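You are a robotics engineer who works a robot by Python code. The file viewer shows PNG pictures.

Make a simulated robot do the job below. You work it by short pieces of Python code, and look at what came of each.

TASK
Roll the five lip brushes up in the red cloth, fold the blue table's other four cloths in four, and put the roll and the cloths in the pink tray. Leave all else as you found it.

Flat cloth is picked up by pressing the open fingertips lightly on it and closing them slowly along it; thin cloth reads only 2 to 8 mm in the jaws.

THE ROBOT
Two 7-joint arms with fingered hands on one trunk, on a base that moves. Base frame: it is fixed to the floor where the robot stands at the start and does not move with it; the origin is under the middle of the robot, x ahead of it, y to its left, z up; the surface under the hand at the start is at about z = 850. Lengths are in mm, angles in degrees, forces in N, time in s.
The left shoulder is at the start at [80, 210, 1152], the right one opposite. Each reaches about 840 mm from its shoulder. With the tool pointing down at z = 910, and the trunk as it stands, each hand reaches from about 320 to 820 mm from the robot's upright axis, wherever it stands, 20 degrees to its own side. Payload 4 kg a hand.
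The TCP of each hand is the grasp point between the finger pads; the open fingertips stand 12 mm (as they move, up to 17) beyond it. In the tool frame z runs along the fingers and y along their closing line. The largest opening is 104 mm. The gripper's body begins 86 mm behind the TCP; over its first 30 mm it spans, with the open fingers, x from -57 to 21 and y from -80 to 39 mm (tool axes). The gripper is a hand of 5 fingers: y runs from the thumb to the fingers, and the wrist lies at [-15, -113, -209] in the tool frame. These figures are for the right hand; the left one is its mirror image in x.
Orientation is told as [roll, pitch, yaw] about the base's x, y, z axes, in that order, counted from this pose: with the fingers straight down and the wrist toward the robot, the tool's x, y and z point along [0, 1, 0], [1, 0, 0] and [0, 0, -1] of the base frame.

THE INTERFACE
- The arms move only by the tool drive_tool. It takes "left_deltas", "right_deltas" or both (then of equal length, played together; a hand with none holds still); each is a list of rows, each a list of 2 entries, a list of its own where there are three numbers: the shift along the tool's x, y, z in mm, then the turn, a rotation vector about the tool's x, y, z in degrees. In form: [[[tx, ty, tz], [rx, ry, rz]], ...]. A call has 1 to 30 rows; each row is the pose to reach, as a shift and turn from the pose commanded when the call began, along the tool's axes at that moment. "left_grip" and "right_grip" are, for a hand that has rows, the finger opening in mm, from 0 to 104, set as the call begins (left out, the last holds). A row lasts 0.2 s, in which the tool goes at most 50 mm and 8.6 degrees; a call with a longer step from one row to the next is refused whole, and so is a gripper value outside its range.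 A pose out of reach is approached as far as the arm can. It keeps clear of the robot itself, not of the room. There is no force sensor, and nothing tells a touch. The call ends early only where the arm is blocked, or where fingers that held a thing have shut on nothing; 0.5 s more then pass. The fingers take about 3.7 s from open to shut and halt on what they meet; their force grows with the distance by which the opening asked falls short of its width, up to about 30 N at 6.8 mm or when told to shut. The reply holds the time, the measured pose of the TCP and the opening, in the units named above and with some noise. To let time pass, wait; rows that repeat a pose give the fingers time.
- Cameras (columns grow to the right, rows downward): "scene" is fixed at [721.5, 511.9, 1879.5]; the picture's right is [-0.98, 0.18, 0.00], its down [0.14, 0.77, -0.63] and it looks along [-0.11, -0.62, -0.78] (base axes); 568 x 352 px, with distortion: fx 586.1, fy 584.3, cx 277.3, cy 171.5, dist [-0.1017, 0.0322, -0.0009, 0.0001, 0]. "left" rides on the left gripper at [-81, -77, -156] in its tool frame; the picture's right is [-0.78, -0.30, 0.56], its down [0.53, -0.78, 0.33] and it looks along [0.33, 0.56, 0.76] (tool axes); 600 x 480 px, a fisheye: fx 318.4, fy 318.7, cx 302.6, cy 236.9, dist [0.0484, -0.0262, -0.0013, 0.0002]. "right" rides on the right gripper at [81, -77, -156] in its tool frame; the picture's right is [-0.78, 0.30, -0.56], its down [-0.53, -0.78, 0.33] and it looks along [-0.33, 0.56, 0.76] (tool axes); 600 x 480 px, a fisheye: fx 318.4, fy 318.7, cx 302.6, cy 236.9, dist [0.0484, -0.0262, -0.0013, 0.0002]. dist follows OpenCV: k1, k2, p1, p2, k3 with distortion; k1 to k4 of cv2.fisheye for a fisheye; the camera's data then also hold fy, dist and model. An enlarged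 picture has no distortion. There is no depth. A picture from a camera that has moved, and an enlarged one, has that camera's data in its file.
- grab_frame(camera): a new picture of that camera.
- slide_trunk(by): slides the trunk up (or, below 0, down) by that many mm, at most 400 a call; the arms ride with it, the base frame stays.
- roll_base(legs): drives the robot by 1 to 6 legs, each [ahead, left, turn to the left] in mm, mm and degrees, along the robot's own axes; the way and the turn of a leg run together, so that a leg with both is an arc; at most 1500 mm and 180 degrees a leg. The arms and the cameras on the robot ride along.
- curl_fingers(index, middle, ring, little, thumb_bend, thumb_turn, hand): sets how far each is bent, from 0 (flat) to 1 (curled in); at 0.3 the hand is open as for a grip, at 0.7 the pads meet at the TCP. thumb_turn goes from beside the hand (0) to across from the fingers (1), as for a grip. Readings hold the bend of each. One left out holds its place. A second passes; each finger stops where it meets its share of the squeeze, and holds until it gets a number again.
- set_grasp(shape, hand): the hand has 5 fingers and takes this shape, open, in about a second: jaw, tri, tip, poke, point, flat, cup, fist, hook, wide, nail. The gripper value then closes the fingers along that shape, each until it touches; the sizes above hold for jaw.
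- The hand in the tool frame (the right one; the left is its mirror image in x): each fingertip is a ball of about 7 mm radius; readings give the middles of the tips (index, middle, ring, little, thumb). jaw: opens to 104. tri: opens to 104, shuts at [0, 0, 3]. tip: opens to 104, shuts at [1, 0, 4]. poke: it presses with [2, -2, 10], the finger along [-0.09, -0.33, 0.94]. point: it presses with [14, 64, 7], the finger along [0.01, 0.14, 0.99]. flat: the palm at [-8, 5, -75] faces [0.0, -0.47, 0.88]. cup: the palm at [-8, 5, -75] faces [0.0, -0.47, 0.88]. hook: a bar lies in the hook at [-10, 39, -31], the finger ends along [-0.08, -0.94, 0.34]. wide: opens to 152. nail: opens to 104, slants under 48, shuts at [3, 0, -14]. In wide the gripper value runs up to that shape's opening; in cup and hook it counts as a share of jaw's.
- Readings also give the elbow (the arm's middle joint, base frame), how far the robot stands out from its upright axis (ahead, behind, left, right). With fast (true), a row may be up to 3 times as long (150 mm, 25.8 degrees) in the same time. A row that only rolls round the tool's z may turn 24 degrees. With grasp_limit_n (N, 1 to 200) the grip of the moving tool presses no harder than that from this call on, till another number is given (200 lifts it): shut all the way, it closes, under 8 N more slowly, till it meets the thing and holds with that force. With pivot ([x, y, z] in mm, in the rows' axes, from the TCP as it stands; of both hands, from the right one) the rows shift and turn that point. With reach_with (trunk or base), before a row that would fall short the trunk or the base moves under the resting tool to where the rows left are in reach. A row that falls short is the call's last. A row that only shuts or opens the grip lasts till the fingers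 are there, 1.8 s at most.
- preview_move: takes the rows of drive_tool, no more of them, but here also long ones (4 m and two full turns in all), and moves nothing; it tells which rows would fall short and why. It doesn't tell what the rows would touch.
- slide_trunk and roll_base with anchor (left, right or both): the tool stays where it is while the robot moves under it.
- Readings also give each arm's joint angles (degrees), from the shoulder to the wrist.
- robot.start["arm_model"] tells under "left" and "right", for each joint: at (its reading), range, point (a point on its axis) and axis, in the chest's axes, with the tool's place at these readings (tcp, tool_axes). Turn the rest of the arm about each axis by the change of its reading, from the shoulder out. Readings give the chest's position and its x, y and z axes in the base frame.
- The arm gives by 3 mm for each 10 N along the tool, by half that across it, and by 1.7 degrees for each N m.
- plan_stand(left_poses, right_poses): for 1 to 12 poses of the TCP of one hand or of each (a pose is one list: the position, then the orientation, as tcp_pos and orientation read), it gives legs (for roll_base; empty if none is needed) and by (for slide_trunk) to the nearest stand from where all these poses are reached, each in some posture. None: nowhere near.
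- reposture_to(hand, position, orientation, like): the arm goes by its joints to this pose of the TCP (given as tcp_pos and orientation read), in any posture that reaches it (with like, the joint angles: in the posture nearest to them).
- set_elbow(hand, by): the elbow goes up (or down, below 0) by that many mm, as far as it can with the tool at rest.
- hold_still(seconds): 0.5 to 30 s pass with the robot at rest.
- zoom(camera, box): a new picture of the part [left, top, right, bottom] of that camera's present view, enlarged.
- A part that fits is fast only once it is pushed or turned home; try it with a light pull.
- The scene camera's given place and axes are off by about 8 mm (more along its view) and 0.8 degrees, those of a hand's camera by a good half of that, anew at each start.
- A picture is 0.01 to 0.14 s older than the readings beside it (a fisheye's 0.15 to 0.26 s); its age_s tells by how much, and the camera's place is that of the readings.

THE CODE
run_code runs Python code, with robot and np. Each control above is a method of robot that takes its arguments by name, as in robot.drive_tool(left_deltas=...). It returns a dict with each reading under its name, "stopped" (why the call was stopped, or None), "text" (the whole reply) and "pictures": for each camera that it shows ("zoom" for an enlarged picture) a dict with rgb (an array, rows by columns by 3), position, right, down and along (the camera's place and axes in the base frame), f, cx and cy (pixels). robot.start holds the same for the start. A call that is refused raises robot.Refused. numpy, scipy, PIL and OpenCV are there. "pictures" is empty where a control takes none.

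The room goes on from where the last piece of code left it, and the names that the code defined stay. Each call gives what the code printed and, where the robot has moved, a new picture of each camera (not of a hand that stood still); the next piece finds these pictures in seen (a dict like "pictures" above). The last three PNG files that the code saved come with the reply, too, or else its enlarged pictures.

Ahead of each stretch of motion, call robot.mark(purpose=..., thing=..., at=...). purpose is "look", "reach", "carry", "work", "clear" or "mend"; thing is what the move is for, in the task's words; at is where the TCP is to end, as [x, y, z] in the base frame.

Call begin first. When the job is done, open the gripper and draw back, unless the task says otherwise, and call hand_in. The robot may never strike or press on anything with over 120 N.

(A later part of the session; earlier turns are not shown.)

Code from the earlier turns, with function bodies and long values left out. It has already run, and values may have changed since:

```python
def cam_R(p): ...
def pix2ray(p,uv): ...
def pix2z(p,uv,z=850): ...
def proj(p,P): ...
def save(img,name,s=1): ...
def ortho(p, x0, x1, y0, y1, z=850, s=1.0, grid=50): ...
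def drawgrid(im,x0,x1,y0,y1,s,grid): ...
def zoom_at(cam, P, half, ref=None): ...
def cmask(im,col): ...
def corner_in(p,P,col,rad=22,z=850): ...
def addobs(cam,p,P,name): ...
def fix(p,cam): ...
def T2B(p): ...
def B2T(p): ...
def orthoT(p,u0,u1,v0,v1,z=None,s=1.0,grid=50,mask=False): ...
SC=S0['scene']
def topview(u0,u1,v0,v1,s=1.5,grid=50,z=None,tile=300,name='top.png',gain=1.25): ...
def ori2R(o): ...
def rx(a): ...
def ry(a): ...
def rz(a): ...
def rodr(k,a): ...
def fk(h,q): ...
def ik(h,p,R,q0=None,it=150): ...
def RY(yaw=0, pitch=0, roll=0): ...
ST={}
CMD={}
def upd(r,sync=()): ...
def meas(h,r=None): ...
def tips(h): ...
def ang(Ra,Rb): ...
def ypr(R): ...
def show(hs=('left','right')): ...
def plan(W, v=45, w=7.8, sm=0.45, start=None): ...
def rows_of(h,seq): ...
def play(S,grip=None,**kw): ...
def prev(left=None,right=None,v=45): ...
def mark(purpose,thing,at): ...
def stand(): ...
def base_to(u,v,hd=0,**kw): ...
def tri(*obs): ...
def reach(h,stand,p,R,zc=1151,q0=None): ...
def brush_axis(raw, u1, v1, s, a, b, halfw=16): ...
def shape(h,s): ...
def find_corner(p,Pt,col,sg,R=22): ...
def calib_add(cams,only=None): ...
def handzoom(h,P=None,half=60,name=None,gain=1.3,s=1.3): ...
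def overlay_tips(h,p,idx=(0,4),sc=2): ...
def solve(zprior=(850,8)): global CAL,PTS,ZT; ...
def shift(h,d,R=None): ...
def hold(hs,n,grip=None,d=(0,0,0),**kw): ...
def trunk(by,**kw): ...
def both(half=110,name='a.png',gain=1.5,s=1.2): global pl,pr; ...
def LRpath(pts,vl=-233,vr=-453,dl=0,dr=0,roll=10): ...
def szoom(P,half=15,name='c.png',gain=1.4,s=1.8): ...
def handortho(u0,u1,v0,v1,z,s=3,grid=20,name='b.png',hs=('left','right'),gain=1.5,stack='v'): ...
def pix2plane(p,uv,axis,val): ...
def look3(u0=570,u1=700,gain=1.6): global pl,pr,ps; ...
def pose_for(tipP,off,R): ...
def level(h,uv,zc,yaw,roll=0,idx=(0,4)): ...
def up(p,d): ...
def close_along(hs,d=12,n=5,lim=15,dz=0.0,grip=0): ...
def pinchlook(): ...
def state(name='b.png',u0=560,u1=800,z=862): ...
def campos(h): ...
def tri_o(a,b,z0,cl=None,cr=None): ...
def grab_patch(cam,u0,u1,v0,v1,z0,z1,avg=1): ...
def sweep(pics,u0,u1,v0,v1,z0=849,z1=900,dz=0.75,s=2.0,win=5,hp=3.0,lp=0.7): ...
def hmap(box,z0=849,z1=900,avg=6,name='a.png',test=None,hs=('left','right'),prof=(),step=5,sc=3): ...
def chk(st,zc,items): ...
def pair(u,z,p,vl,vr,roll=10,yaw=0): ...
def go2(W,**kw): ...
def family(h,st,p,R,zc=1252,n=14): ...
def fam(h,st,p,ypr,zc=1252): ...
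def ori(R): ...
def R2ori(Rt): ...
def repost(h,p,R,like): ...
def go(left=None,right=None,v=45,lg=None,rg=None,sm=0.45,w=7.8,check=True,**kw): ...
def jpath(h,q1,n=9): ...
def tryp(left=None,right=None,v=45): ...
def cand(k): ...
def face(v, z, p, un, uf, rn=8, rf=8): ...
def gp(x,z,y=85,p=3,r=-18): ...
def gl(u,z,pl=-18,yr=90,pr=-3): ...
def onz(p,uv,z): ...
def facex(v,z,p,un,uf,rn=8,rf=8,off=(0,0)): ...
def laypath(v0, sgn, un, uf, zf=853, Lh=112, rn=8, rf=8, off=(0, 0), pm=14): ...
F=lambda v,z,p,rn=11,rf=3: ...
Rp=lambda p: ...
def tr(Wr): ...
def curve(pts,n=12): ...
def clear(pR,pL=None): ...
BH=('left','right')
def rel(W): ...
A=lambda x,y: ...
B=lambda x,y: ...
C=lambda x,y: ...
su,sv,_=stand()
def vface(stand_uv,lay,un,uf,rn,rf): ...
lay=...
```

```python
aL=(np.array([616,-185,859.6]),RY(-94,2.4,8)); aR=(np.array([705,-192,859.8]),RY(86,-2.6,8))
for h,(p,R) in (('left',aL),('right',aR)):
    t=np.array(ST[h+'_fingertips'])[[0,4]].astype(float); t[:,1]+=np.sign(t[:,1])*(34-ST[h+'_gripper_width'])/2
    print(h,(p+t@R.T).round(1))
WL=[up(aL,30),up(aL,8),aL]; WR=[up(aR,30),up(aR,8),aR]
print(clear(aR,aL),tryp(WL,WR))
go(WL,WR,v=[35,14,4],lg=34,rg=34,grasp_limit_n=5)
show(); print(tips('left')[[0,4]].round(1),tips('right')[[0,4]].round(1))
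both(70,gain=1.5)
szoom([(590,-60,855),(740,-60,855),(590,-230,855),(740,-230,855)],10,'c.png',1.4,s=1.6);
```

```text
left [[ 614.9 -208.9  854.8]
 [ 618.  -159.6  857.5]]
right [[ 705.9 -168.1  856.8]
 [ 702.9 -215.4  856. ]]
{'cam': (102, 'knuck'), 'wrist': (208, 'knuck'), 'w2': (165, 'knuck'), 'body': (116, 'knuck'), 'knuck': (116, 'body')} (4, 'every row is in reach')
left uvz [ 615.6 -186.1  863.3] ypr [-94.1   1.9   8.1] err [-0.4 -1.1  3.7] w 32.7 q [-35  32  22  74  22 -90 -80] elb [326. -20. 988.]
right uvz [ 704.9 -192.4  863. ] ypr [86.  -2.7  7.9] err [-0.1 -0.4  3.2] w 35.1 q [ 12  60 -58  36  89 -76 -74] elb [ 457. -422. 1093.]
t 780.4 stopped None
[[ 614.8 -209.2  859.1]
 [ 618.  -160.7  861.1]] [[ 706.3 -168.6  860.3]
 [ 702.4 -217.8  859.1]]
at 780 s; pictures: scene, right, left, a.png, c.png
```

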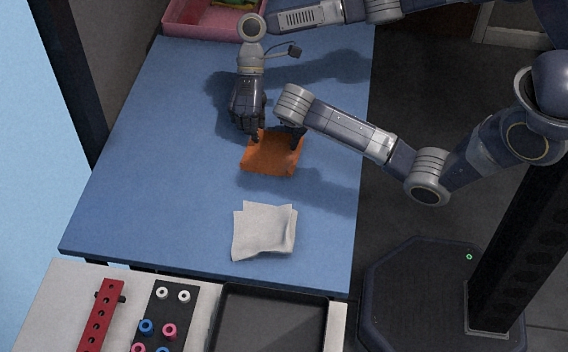

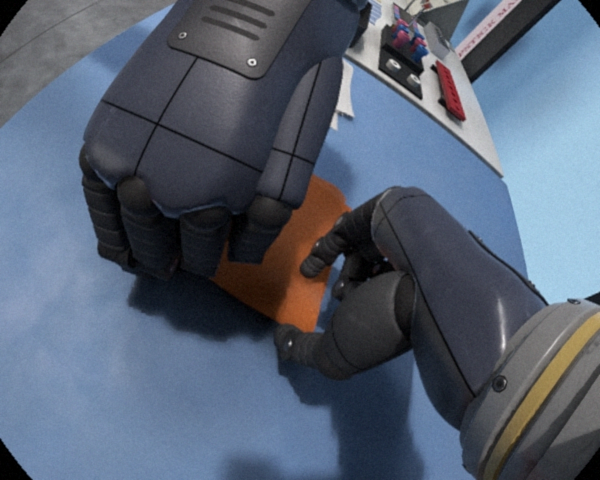

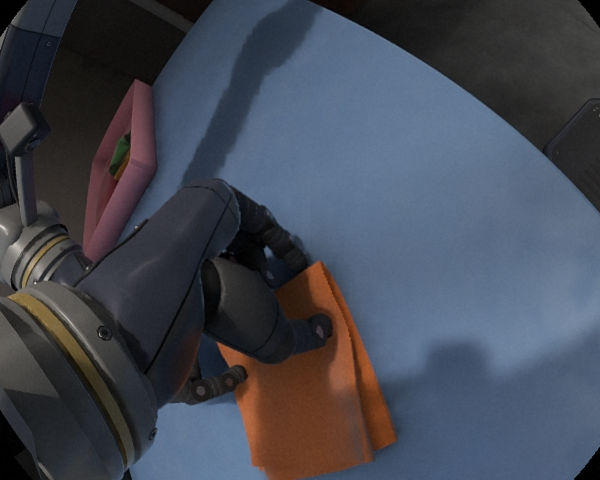

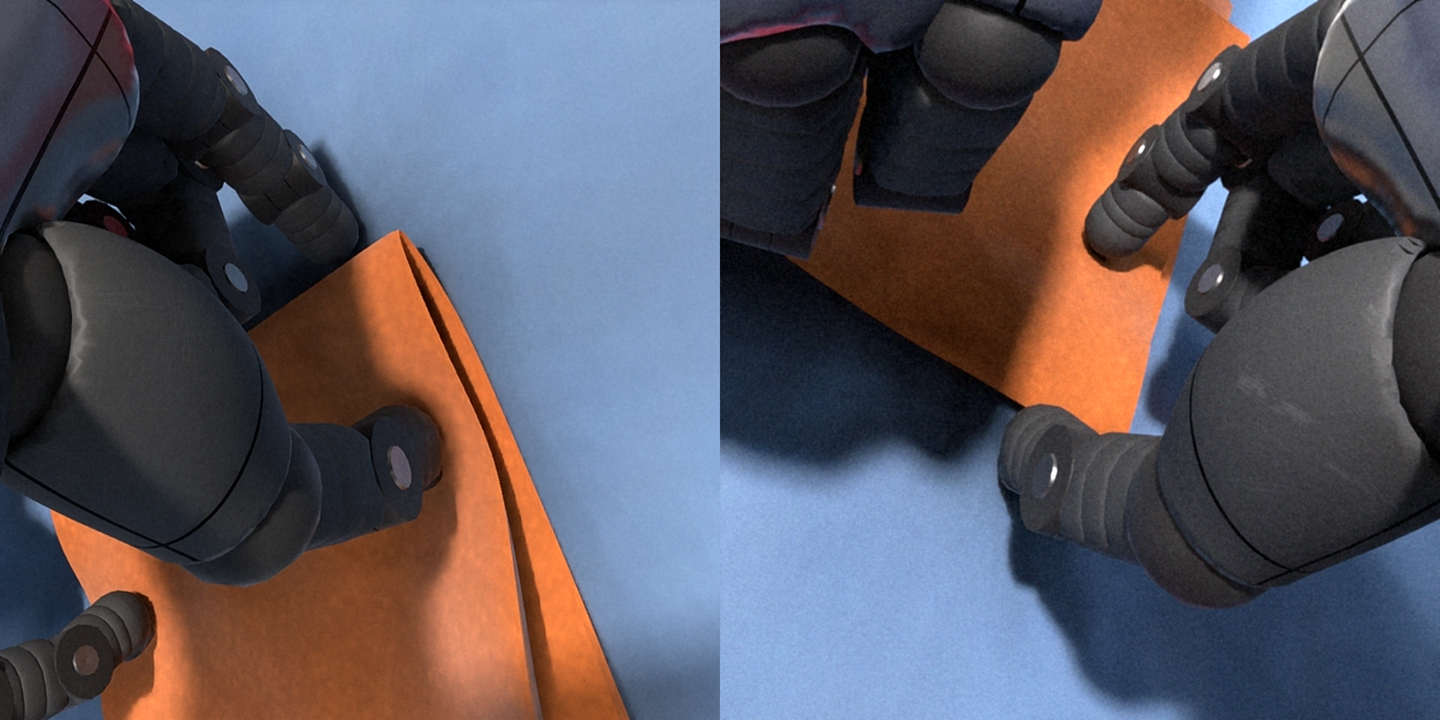

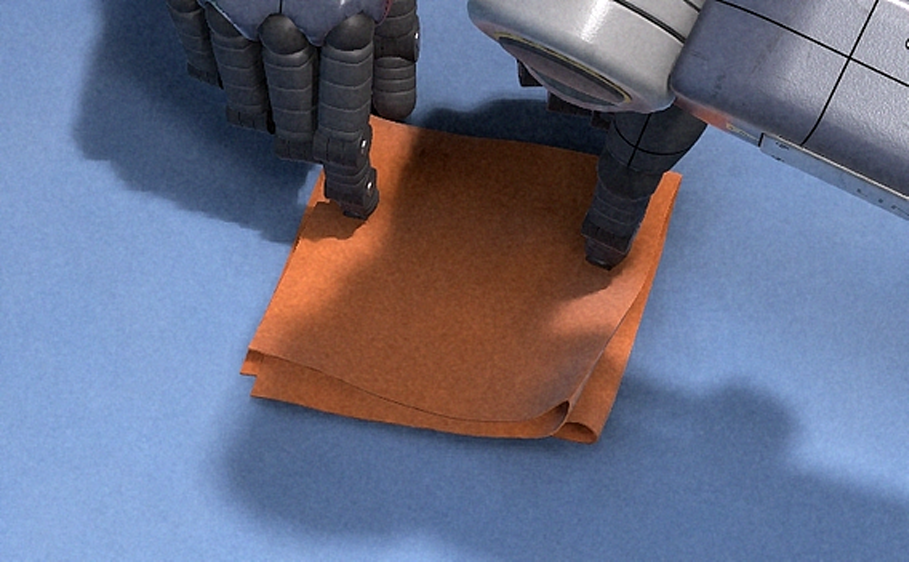

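```python
mark('work','orange cloth',(616,-202,860))
close_along(BH,d={'left':7,'right':-7},n=2,lim=10,grip=21)
szoom([(590,-60,855),(740,-60,855),(590,-230,855),(740,-230,855)],10,'b.png',1.4,s=1.6);
print(tips('left')[[0,4]].round(1),tips('right')[[0,4]].round(1))
close_along(BH,d={'left':10,'right':-10},n=4,lim=10,grip=0,dz=0.3)
show()
for h in BH: t=tips(h); print(h,t[[0,4]].round(1),np.linalg.norm(t[0]-t[4]).round(1))
both(70,gain=1.6)
szoom([(590,-60,855),(740,-60,855),(590,-230,855),(740,-230,855)],10,'c.png',1.4,s=1.6);
```

```text
[[ 613.5 -201.   859.4]
 [ 616.3 -184.7  861. ]] [[ 703.9 -188.2  860.3]
 [ 702.6 -208.4  860.3]]
left uvz [ 615.1 -201.9  861.4] ypr [-94.1   2.2   8. ] err [0.2 0.  1.5] w 10.3 q [-36  33  21  72  21 -88 -78] elb [327. -25. 989.]
right uvz [ 703.8 -207.8  862.2] ypr [85.9 -2.8  7.9] err [0.  1.1 2.1] w 11.8 q [ 15  60 -60  36  90 -77 -75] elb [ 455. -434. 1093.]
t 783.2 stopped None
left [[ 612.7 -207.5  859.2]
 [ 616.4 -193.1  860.7]] 15.0
right [[ 702.1 -198.6  859.1]
 [ 701.9 -216.7  860. ]] 18.1
at 783 s; pictures: scene, right, left, b.png, a.png, c.png
```

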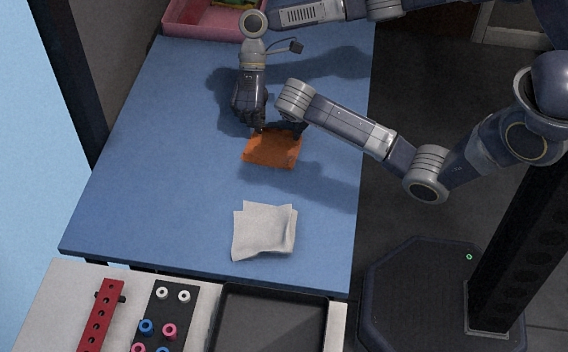

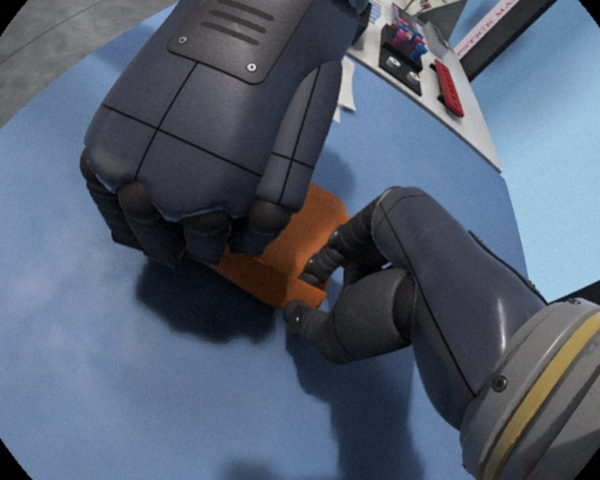

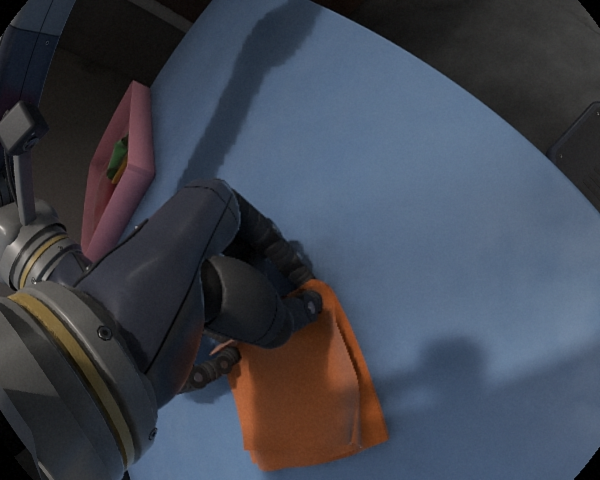

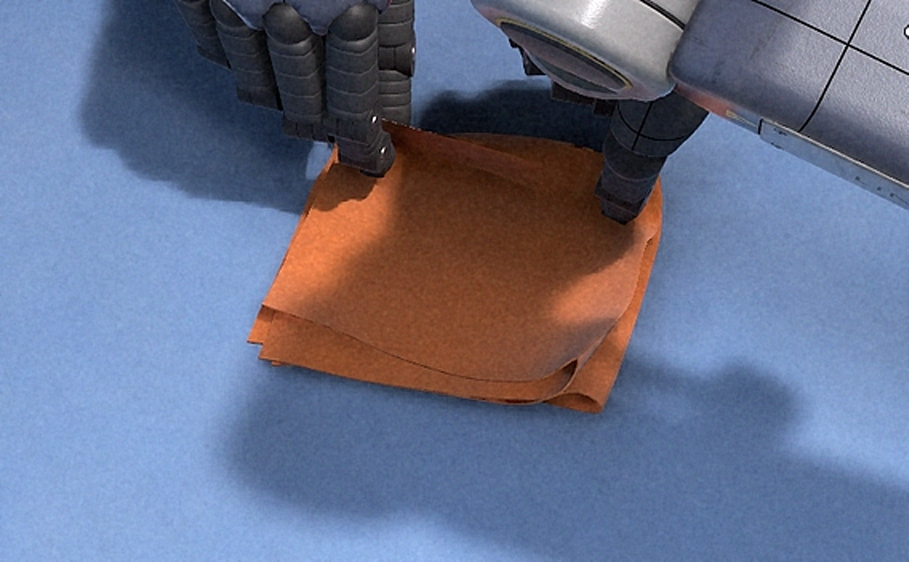

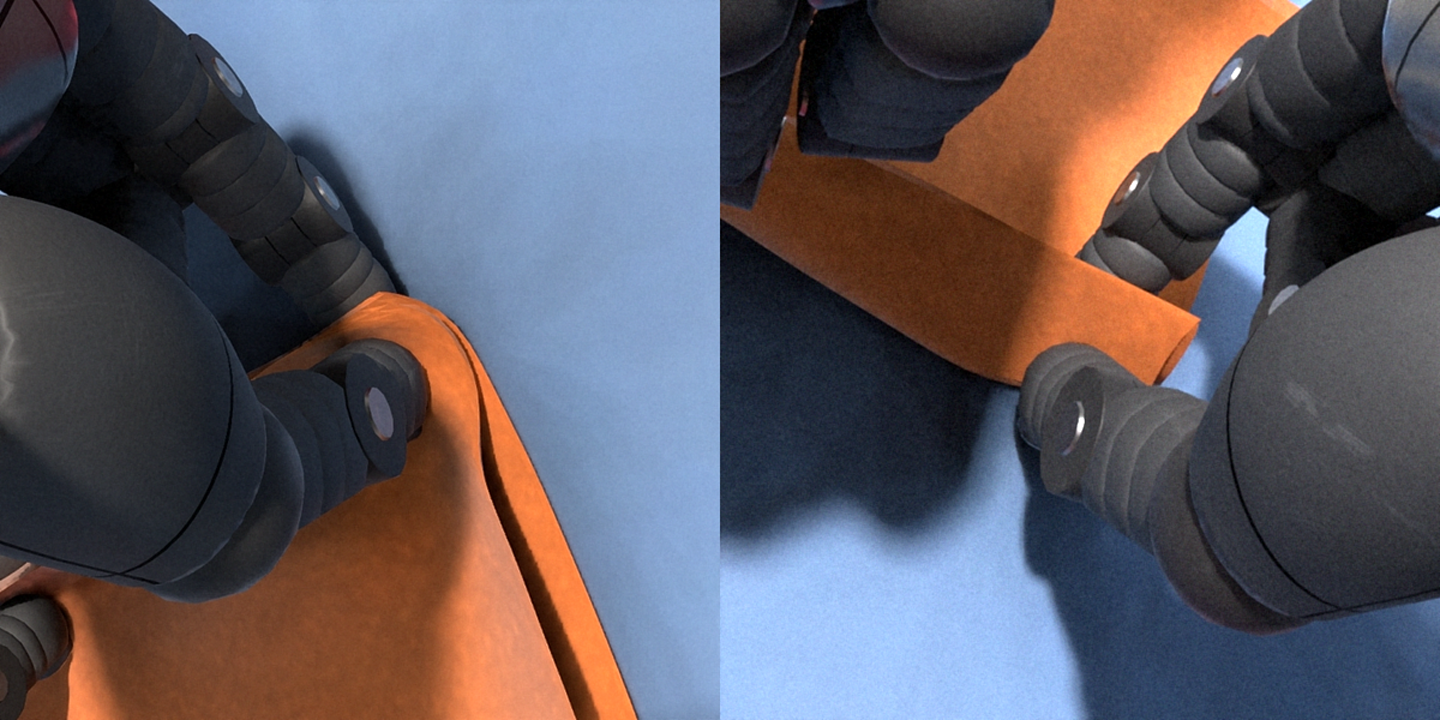

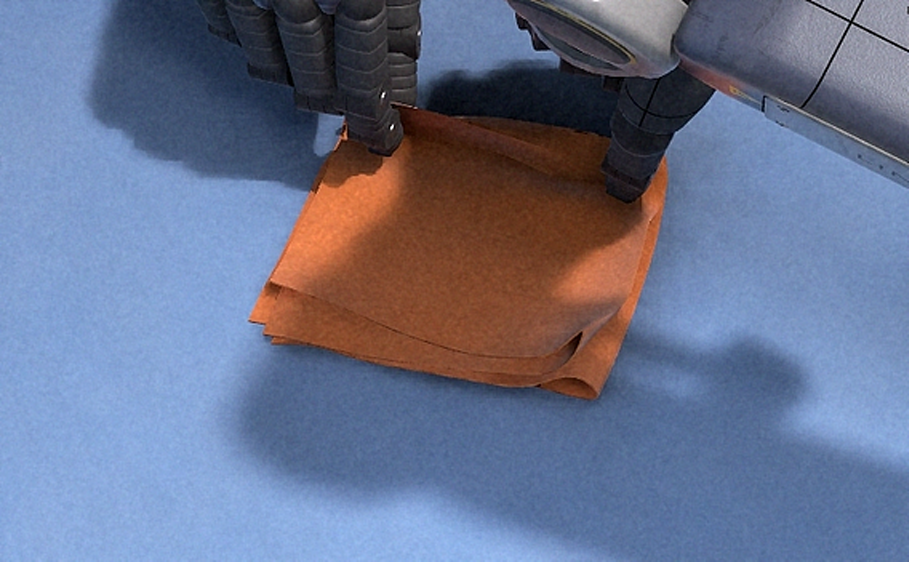

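```python
pL,RL0=CMD['left']; pR,RR0=CMD['right']; print(pL,pR,np.linalg.norm(pL-pR))
mark('carry','orange cloth',(818,-648,880))
WL=[(pL+[0,2,22],RL0),((614,-195,945),RY(-92,1,10))]
WR=[(pR+[0,2,22],RR0),((703.5,-198,945),RY(88,-1,7))]
go(WL,WR,v=[12,24])
for h in BH: t=tips(h); print(h,np.linalg.norm(t[0]-t[4]).round(1))
Pc=[(u,v,z) for u in (590,740) for v,z in ((-120,855),(-200,855),(-200,960))]
a=handzoom('left',Pc,15); b=handzoom('right',Pc,15)
save(np.clip(np.hstack([a['rgb'],b['rgb']])*1.6,0,255).astype(np.uint8),'a.png',1.2)
szoom(Pc,15,'c.png',1.4);
```

```text
[ 614.81413995 -201.95858885  859.9       ] [ 703.81413995 -208.95858885  860.1       ] 89.27508050962486
left 14.6
right 16.3
at 785 s; pictures: scene, right, left, a.png, c.png
```

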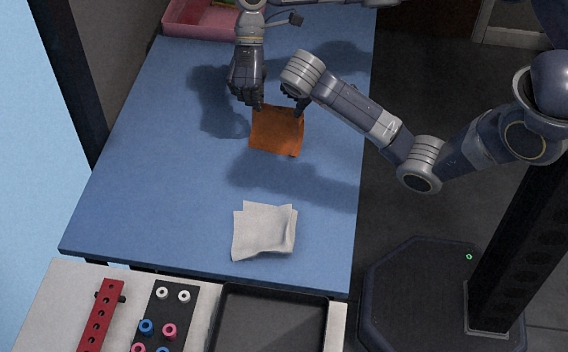

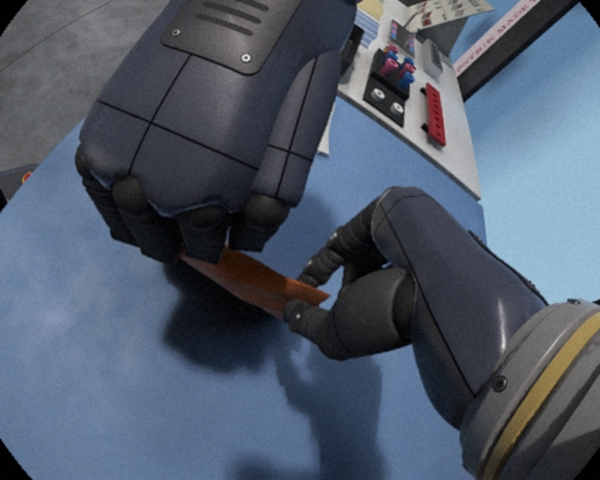

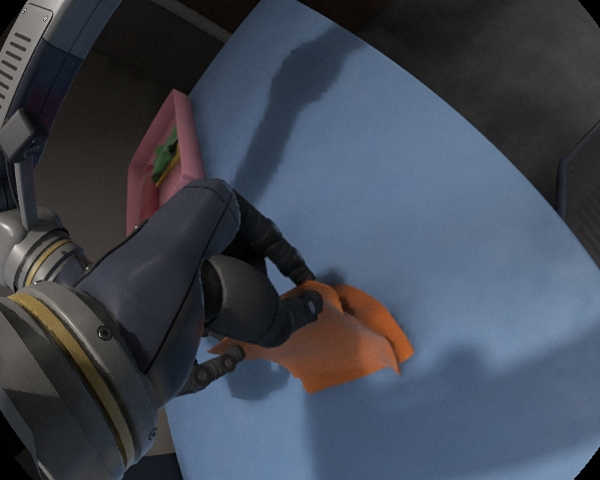

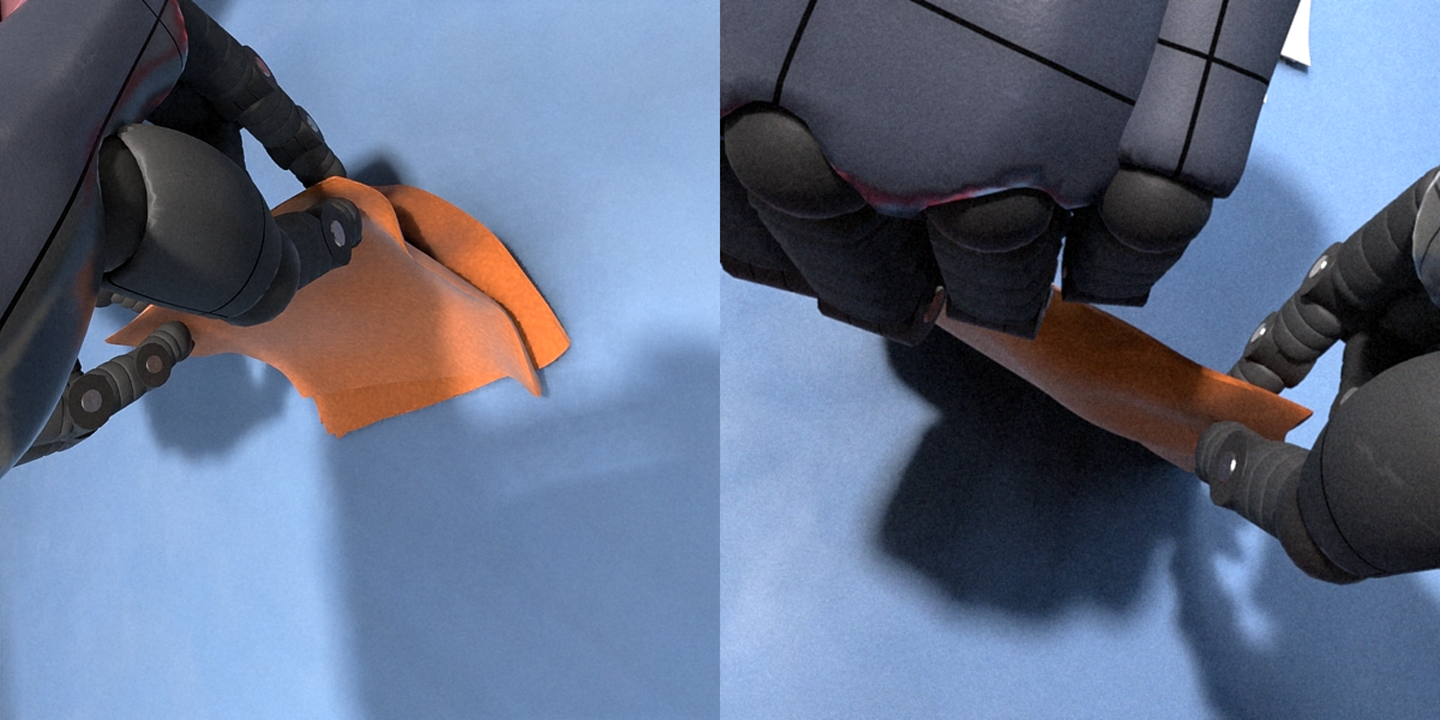

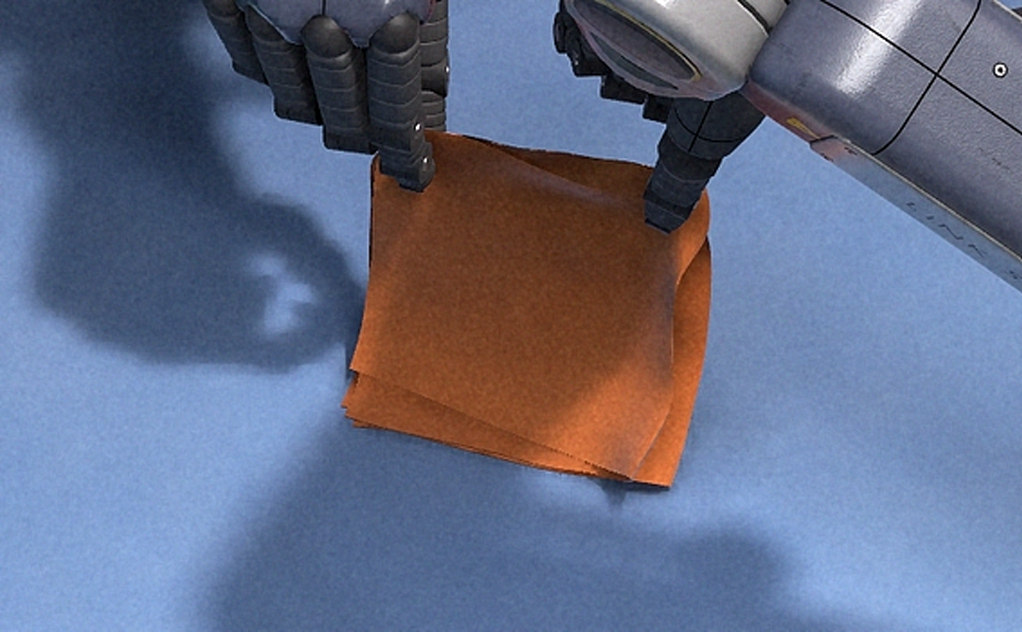

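```python
W=[face(-188,1000,0,612,701.5,11,7),face(-184,1030,0,610,699.5,11,6)]
print(tryp([w[0] for w in W],[w[1] for w in W]))
go2(W,v=[26,26])
show()
for h in BH: t=tips(h); print(h,np.linalg.norm(t[0]-t[4]).round(1))
Pc=[(u,v,z) for u in (590,740) for v,z in ((-150,910),(-210,910),(-190,1040))]
a=handzoom('left',Pc,15); b=handzoom('right',Pc,15)
save(np.clip(np.hstack([a['rgb'],b['rgb']])*1.6,0,255).astype(np.uint8),'a.png',1.2)
sc=szoom(Pc,15,'c.png',1.4);
```

```text
(3, 'every row is in reach')
left uvz [ 610.2 -184.1 1030.6] ypr [-90.1   0.2  10.8] err [ 0.2 -0.1  0.6] w 8.7 q [ -35   45   21   90   18 -111  -66] elb [ 371.  -52. 1027.]
right uvz [ 699.1 -184.4 1030.2] ypr [90.1 -0.1  6.1] err [-0.4 -0.4  0.2] w 7.8 q [ 16  74 -58  51  92 -89 -57] elb [ 483. -444. 1159.]
t 786.1 stopped None
left 14.6
right 16.3
at 788 s; pictures: scene, right, left, a.png, c.png
```

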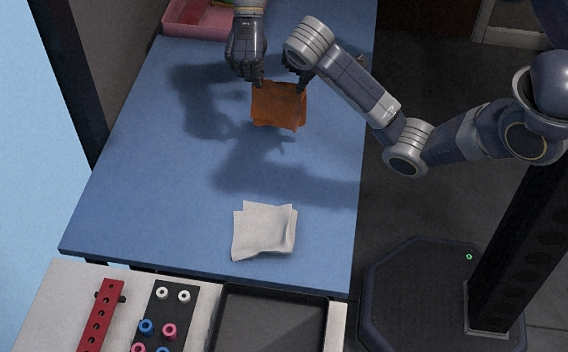

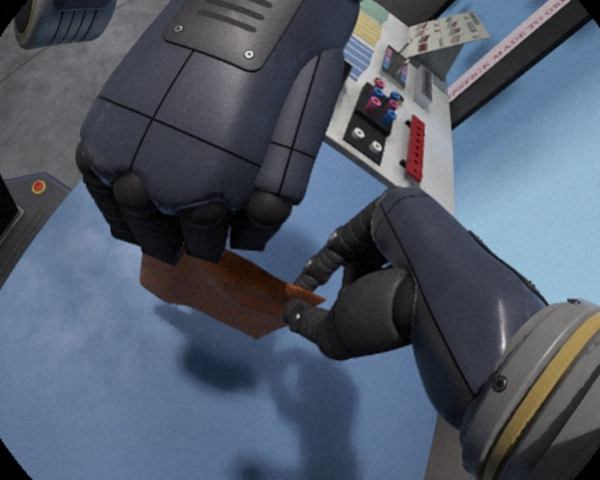

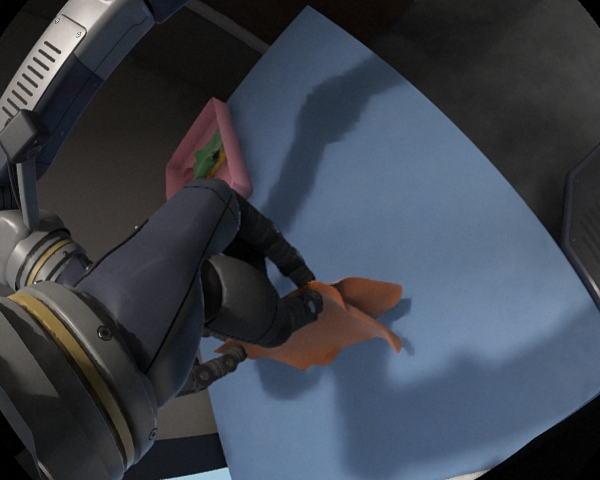

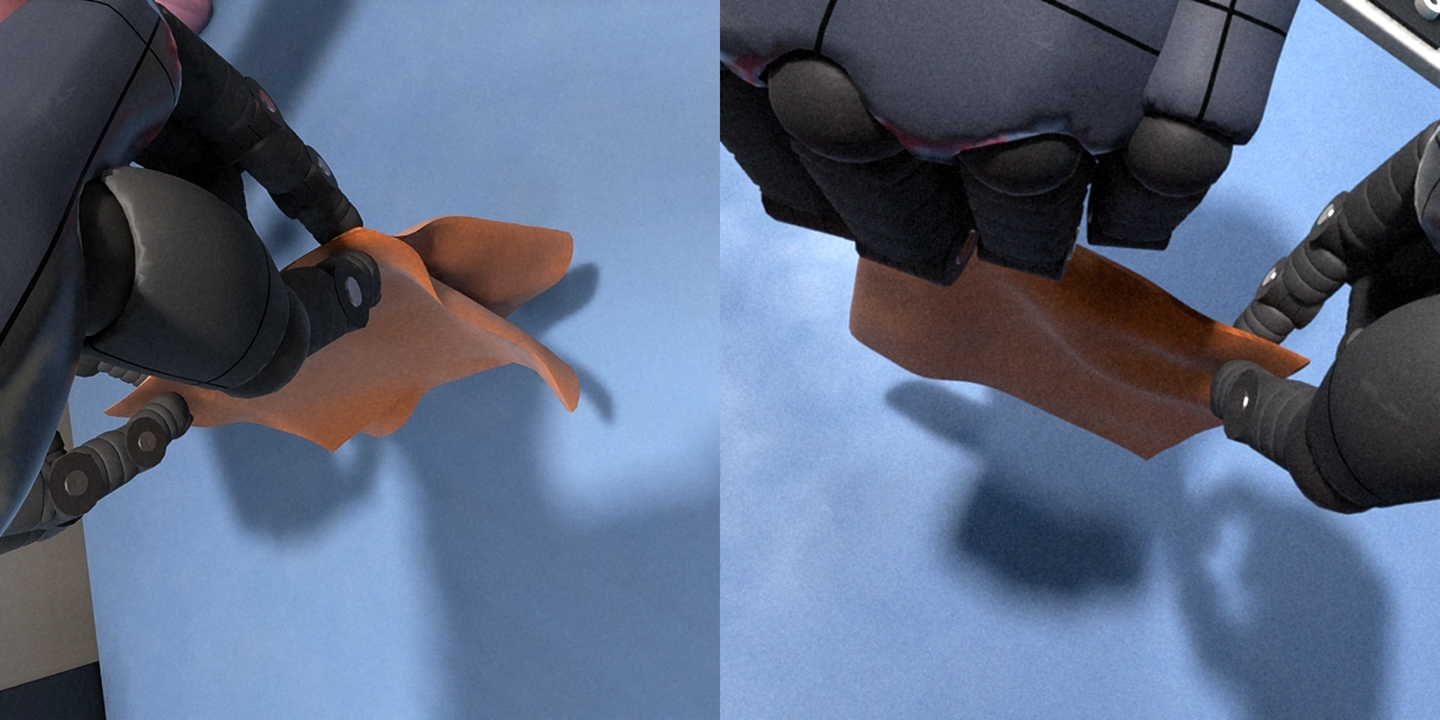

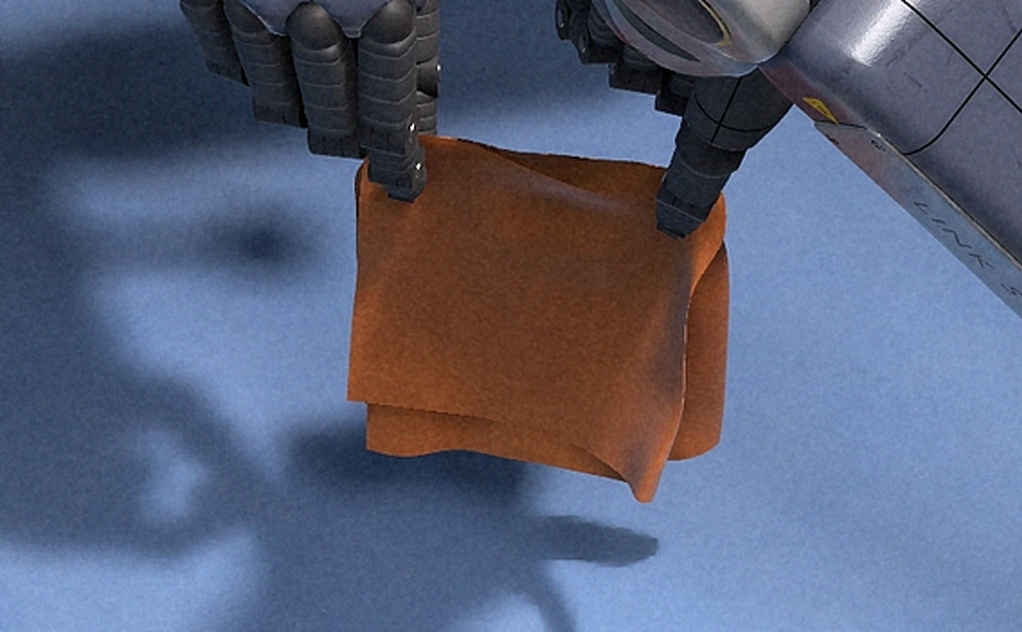

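```python
A=lambda x,y:(a,(x/1.2,y/1.2)); B=lambda x,y:(b,((x-720)/1.2,y/1.2)); C=lambda x,y:(sc,(x/1.8,y/1.8))
print('R closed',tri(A(573,245),B(852,330),C(718,443)))
print('L closed',tri(A(573,408),C(648,502)))
print('L outer far',tri(A(333,451),C(347,399)))
print('L inner far',tri(A(362,432),C(366,449)))
print('R far',[onz(*B(1147,459),z) for z in (920,930,940)])
mark('carry','orange cloth',(818,-648,880))
base_to(340,-505)
for h in BH: CMD[h]=meas(h)
show()
for h in BH: t=tips(h); print(h,np.linalg.norm(t[0]-t[4]).round(1))
handortho(760,1000,-720,-480,856,s=2.8,grid=20,name='b.png',gain=1.7,stack='h')
sc=szoom([(u,v,z) for u in (780,960) for v,z in ((-500,860),(-660,880))],15,'c.png',1.5);
```

```text
R closed (array([ 597.1, -192.7,  907.7]), [1.2, 0.5, 1.0])
L closed (array([ 613.4, -138.1,  934.9]), [1.3, 1.3])
L outer far (array([ 716.7, -164.7,  936.7]), [0.2, 0.2])
L inner far (array([ 713.7, -168.5,  914.4]), [4.2, 4.2])
R far [array([ 713.4, -191.7,  920. ]), array([ 710.5, -194.3,  930. ]), array([ 707.6, -196.9,  940. ])]
stand (np.float64(338.7), np.float64(-515.9), 0.3) None
left uvz [ 818.4 -554.3 1029.5] ypr [-90.    0.1  10.8] err [0. 0. 0.] w 8.7 q [ -35   45   21   90   19 -111  -66] elb [ 578. -422. 1027.]
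right uvz [ 907.6 -554.  1029.3] ypr [90.1 -0.2  6.3] err [0. 0. 0.] w 7.8 q [ 16  74 -58  51  92 -89 -57] elb [ 691. -813. 1158.]
t 790.9 stopped None
left 14.6
right 16.3
at 792 s; pictures: scene, right, left, b.png, c.png
```

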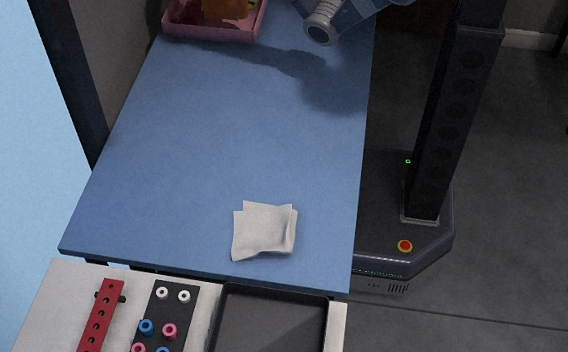

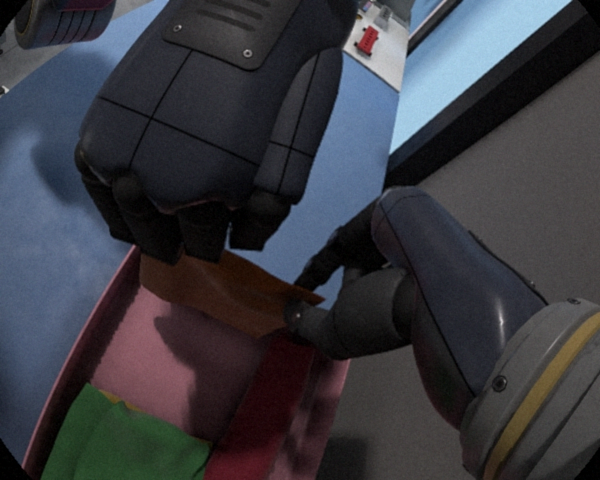

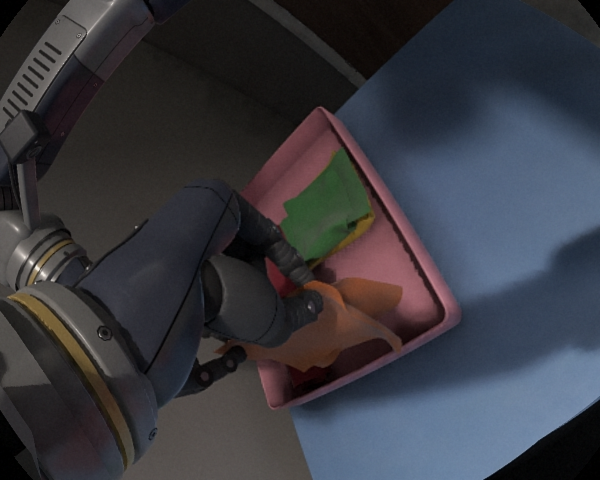

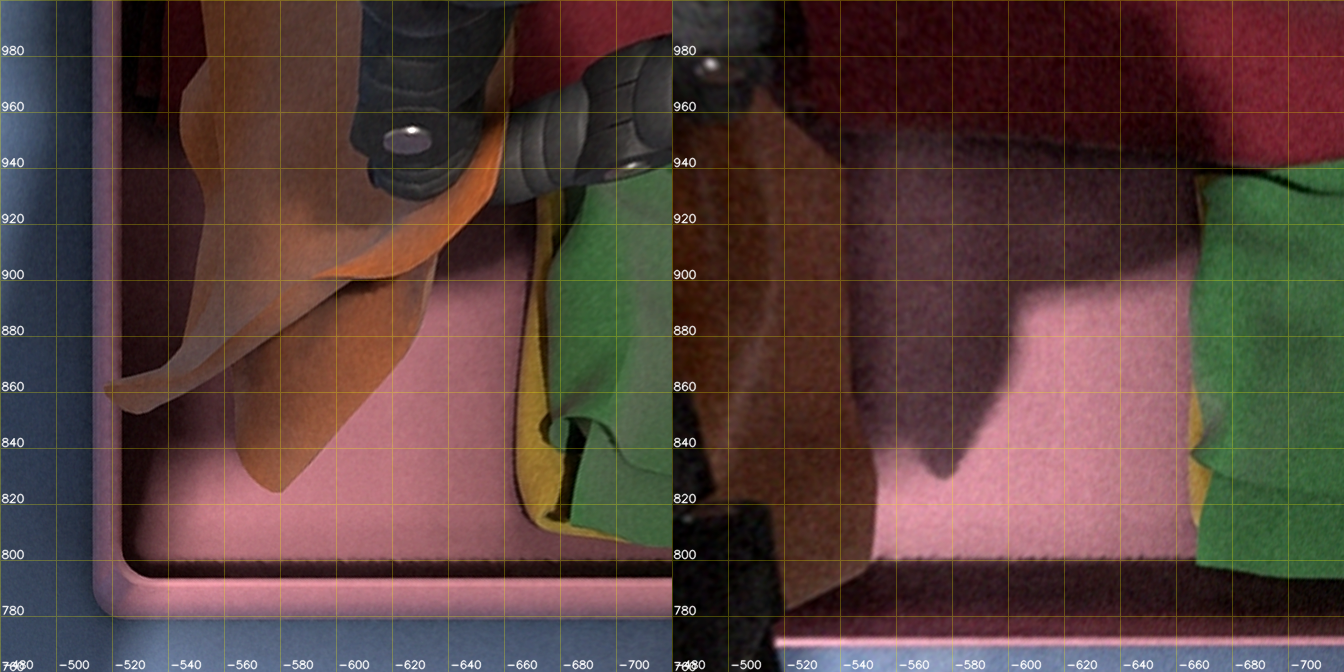

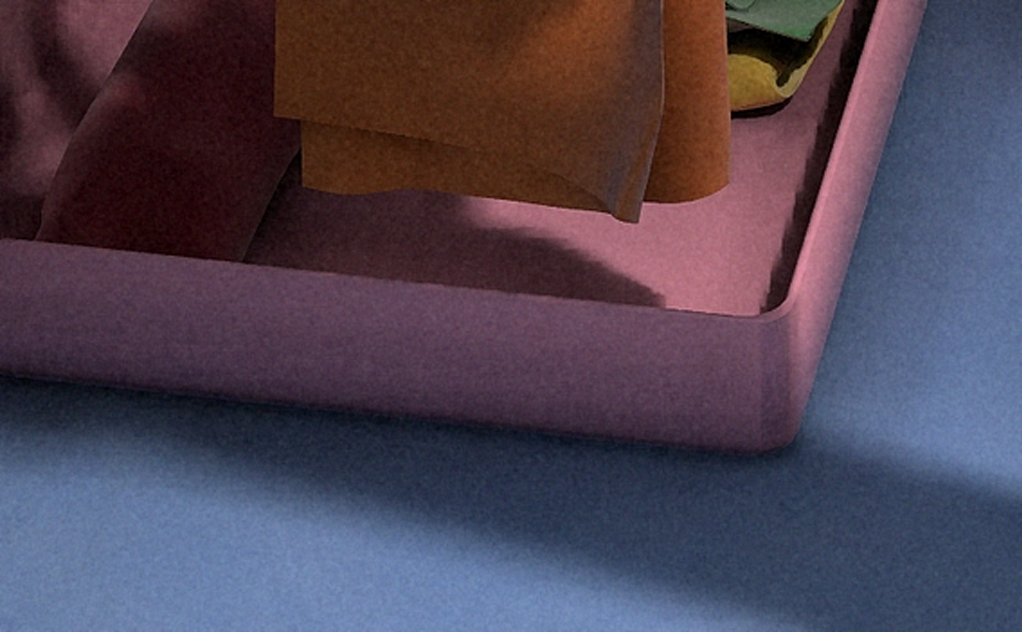

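```python
lay=[(-568,1002,-3),(-562,985,-6),(-541,975,-10),(-534,962,-12),(-553,957,-17),(-580,945,-20),(-606,924,-19),(-626,901,-15),(-637,884,-11)]
Wt=[face(v,z,p,821,910.3,11,7) for v,z,p in lay]
print(tryp([w[0] for w in Wt],[w[1] for w in Wt],v=20))
go2(Wt[:6],v=[28,20,16,12,14,16])
show()
Pc=[(u,v,860) for u in (790,950) for v in (-640,-500)]
a=handzoom('left',Pc,10); b=handzoom('right',Pc,10)
save(np.clip(np.hstack([a['rgb'],b['rgb']])*1.9,0,255).astype(np.uint8),'a.png',1.2)
sc=szoom([(u,v,z) for u in (780,960) for v,z in ((-500,860),(-660,880))],15,'c.png',1.5);
```

```text
(12, 'every row is in reach')
left uvz [ 821.1 -579.4  945.8] ypr [-89.9  20.   11.3] err [0.1 0.6 0.8] w 8.7 q [ -39   44    9   76    4 -102  -63] elb [ 567. -425. 1020.]
right uvz [ 910.2 -579.9  945.4] ypr [ 90.  -20.1   7. ] err [-0.1  0.1  0.4] w 7.8 q [ 20  60 -51  41 100 -86 -81] elb [ 654. -823. 1092.]
t 794.1 stopped None
at 794 s; pictures: scene, right, left, a.png, c.png
```

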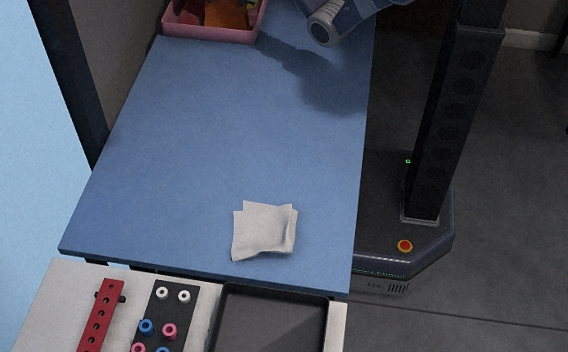

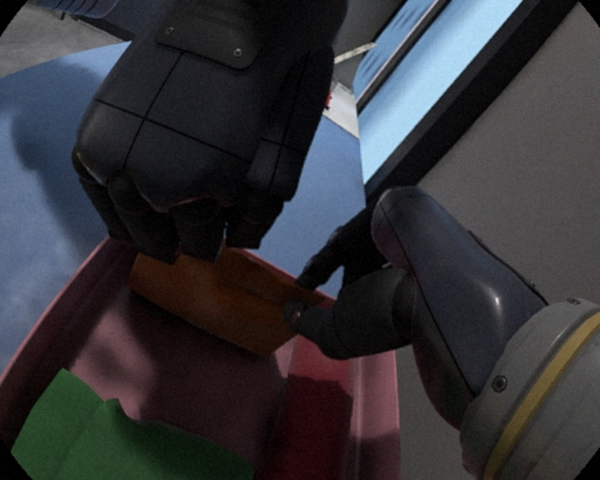

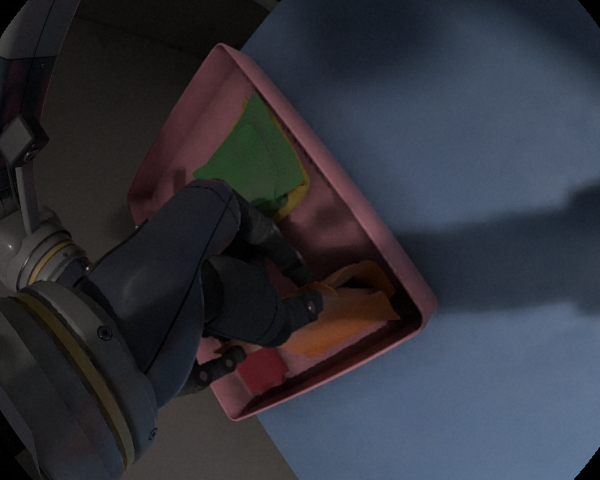

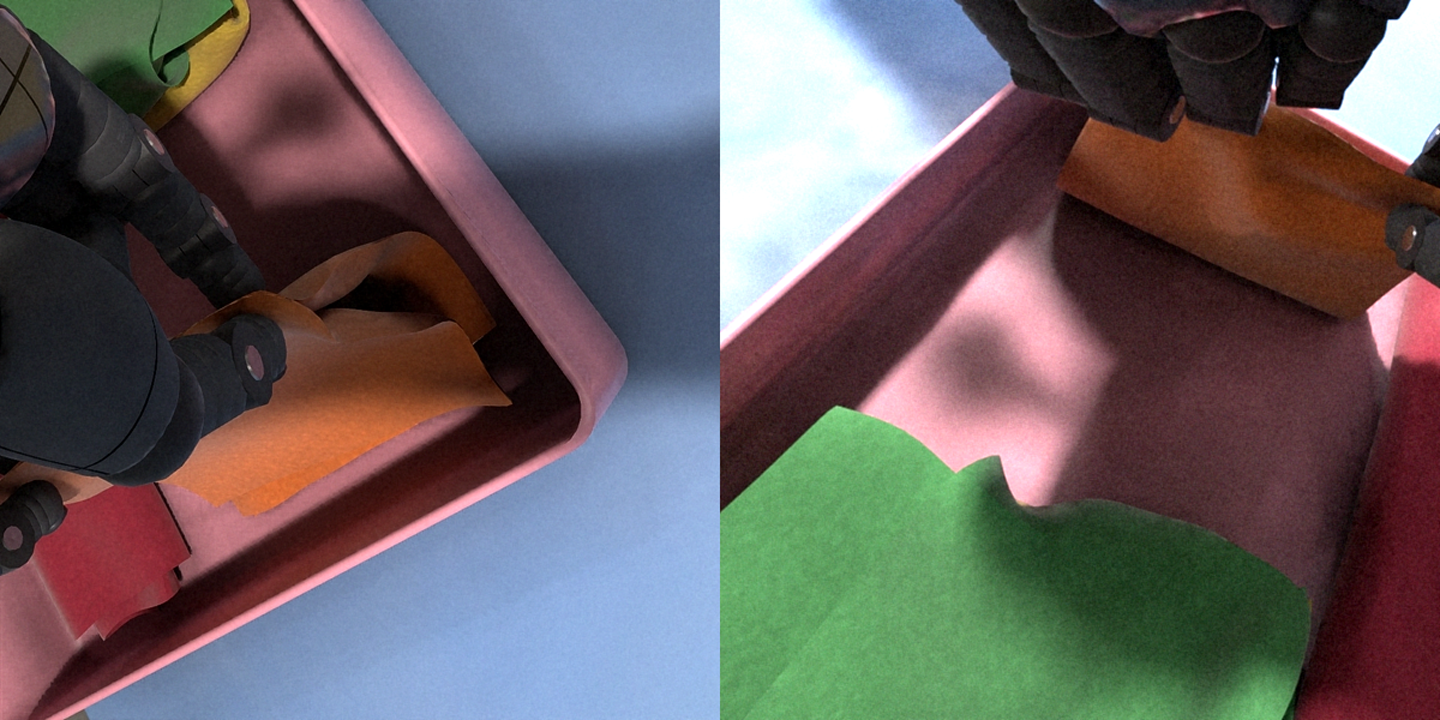

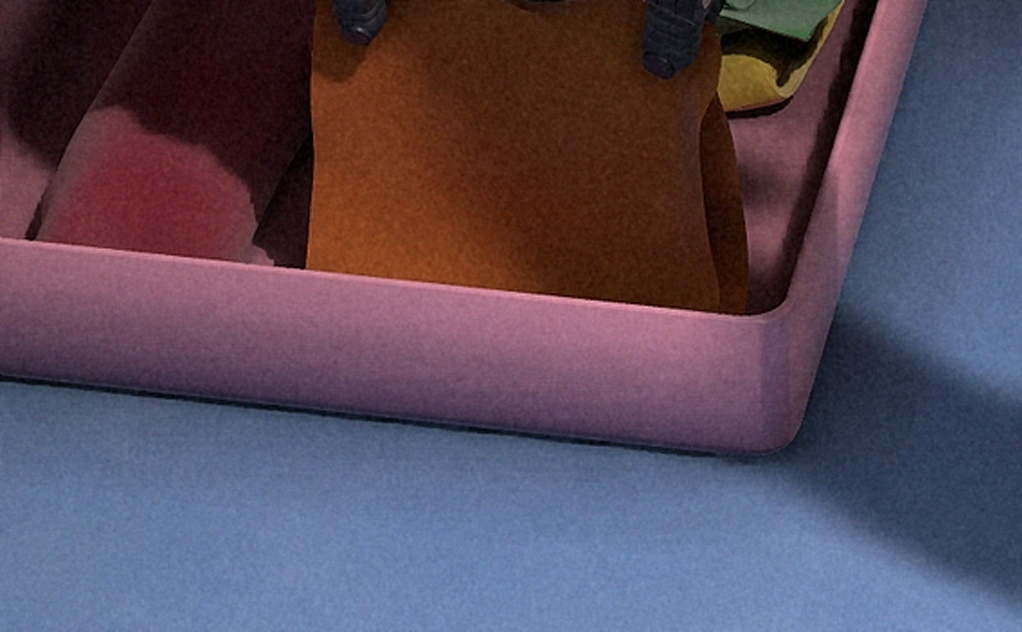

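```python
for xy in [(495,325),(511,404),(247,515)]: print(onz(a,(xy[0]/1.2,xy[1]/1.2),857))
go2(Wt[6:],v=[16,14,10])
show()
Pc=[(u,v,865) for u in (790,950) for v in (-680,-520)]
a=handzoom('left',Pc,10); b=handzoom('right',Pc,10)
save(np.clip(np.hstack([a['rgb'],b['rgb']])*1.9,0,255).astype(np.uint8),'a.png',1.2)
sc=szoom([(u,v,z) for u in (780,960) for v,z in ((-540,860),(-680,880))],15,'c.png',1.5);
```

```text
[ 805.7 -544.3  857. ]
[ 815.8 -523.5  857. ]
[ 922.  -535.4  857. ]
left uvz [ 820.6 -636.1  885.4] ypr [-89.9  11.   11.3] err [-0.4  0.9  1.4] w 8.7 q [-43  40  13  68   9 -85 -63] elb [ 545. -424. 1008.]
right uvz [ 910.5 -636.2  884.8] ypr [ 90.1 -10.8   6.7] err [0.2 0.8 0.8] w 7.8 q [ 22  60 -54  34  93 -86 -88] elb [ 650. -830. 1091.]
t 796.8 stopped None
at 797 s; pictures: scene, right, left, a.png, c.png
```

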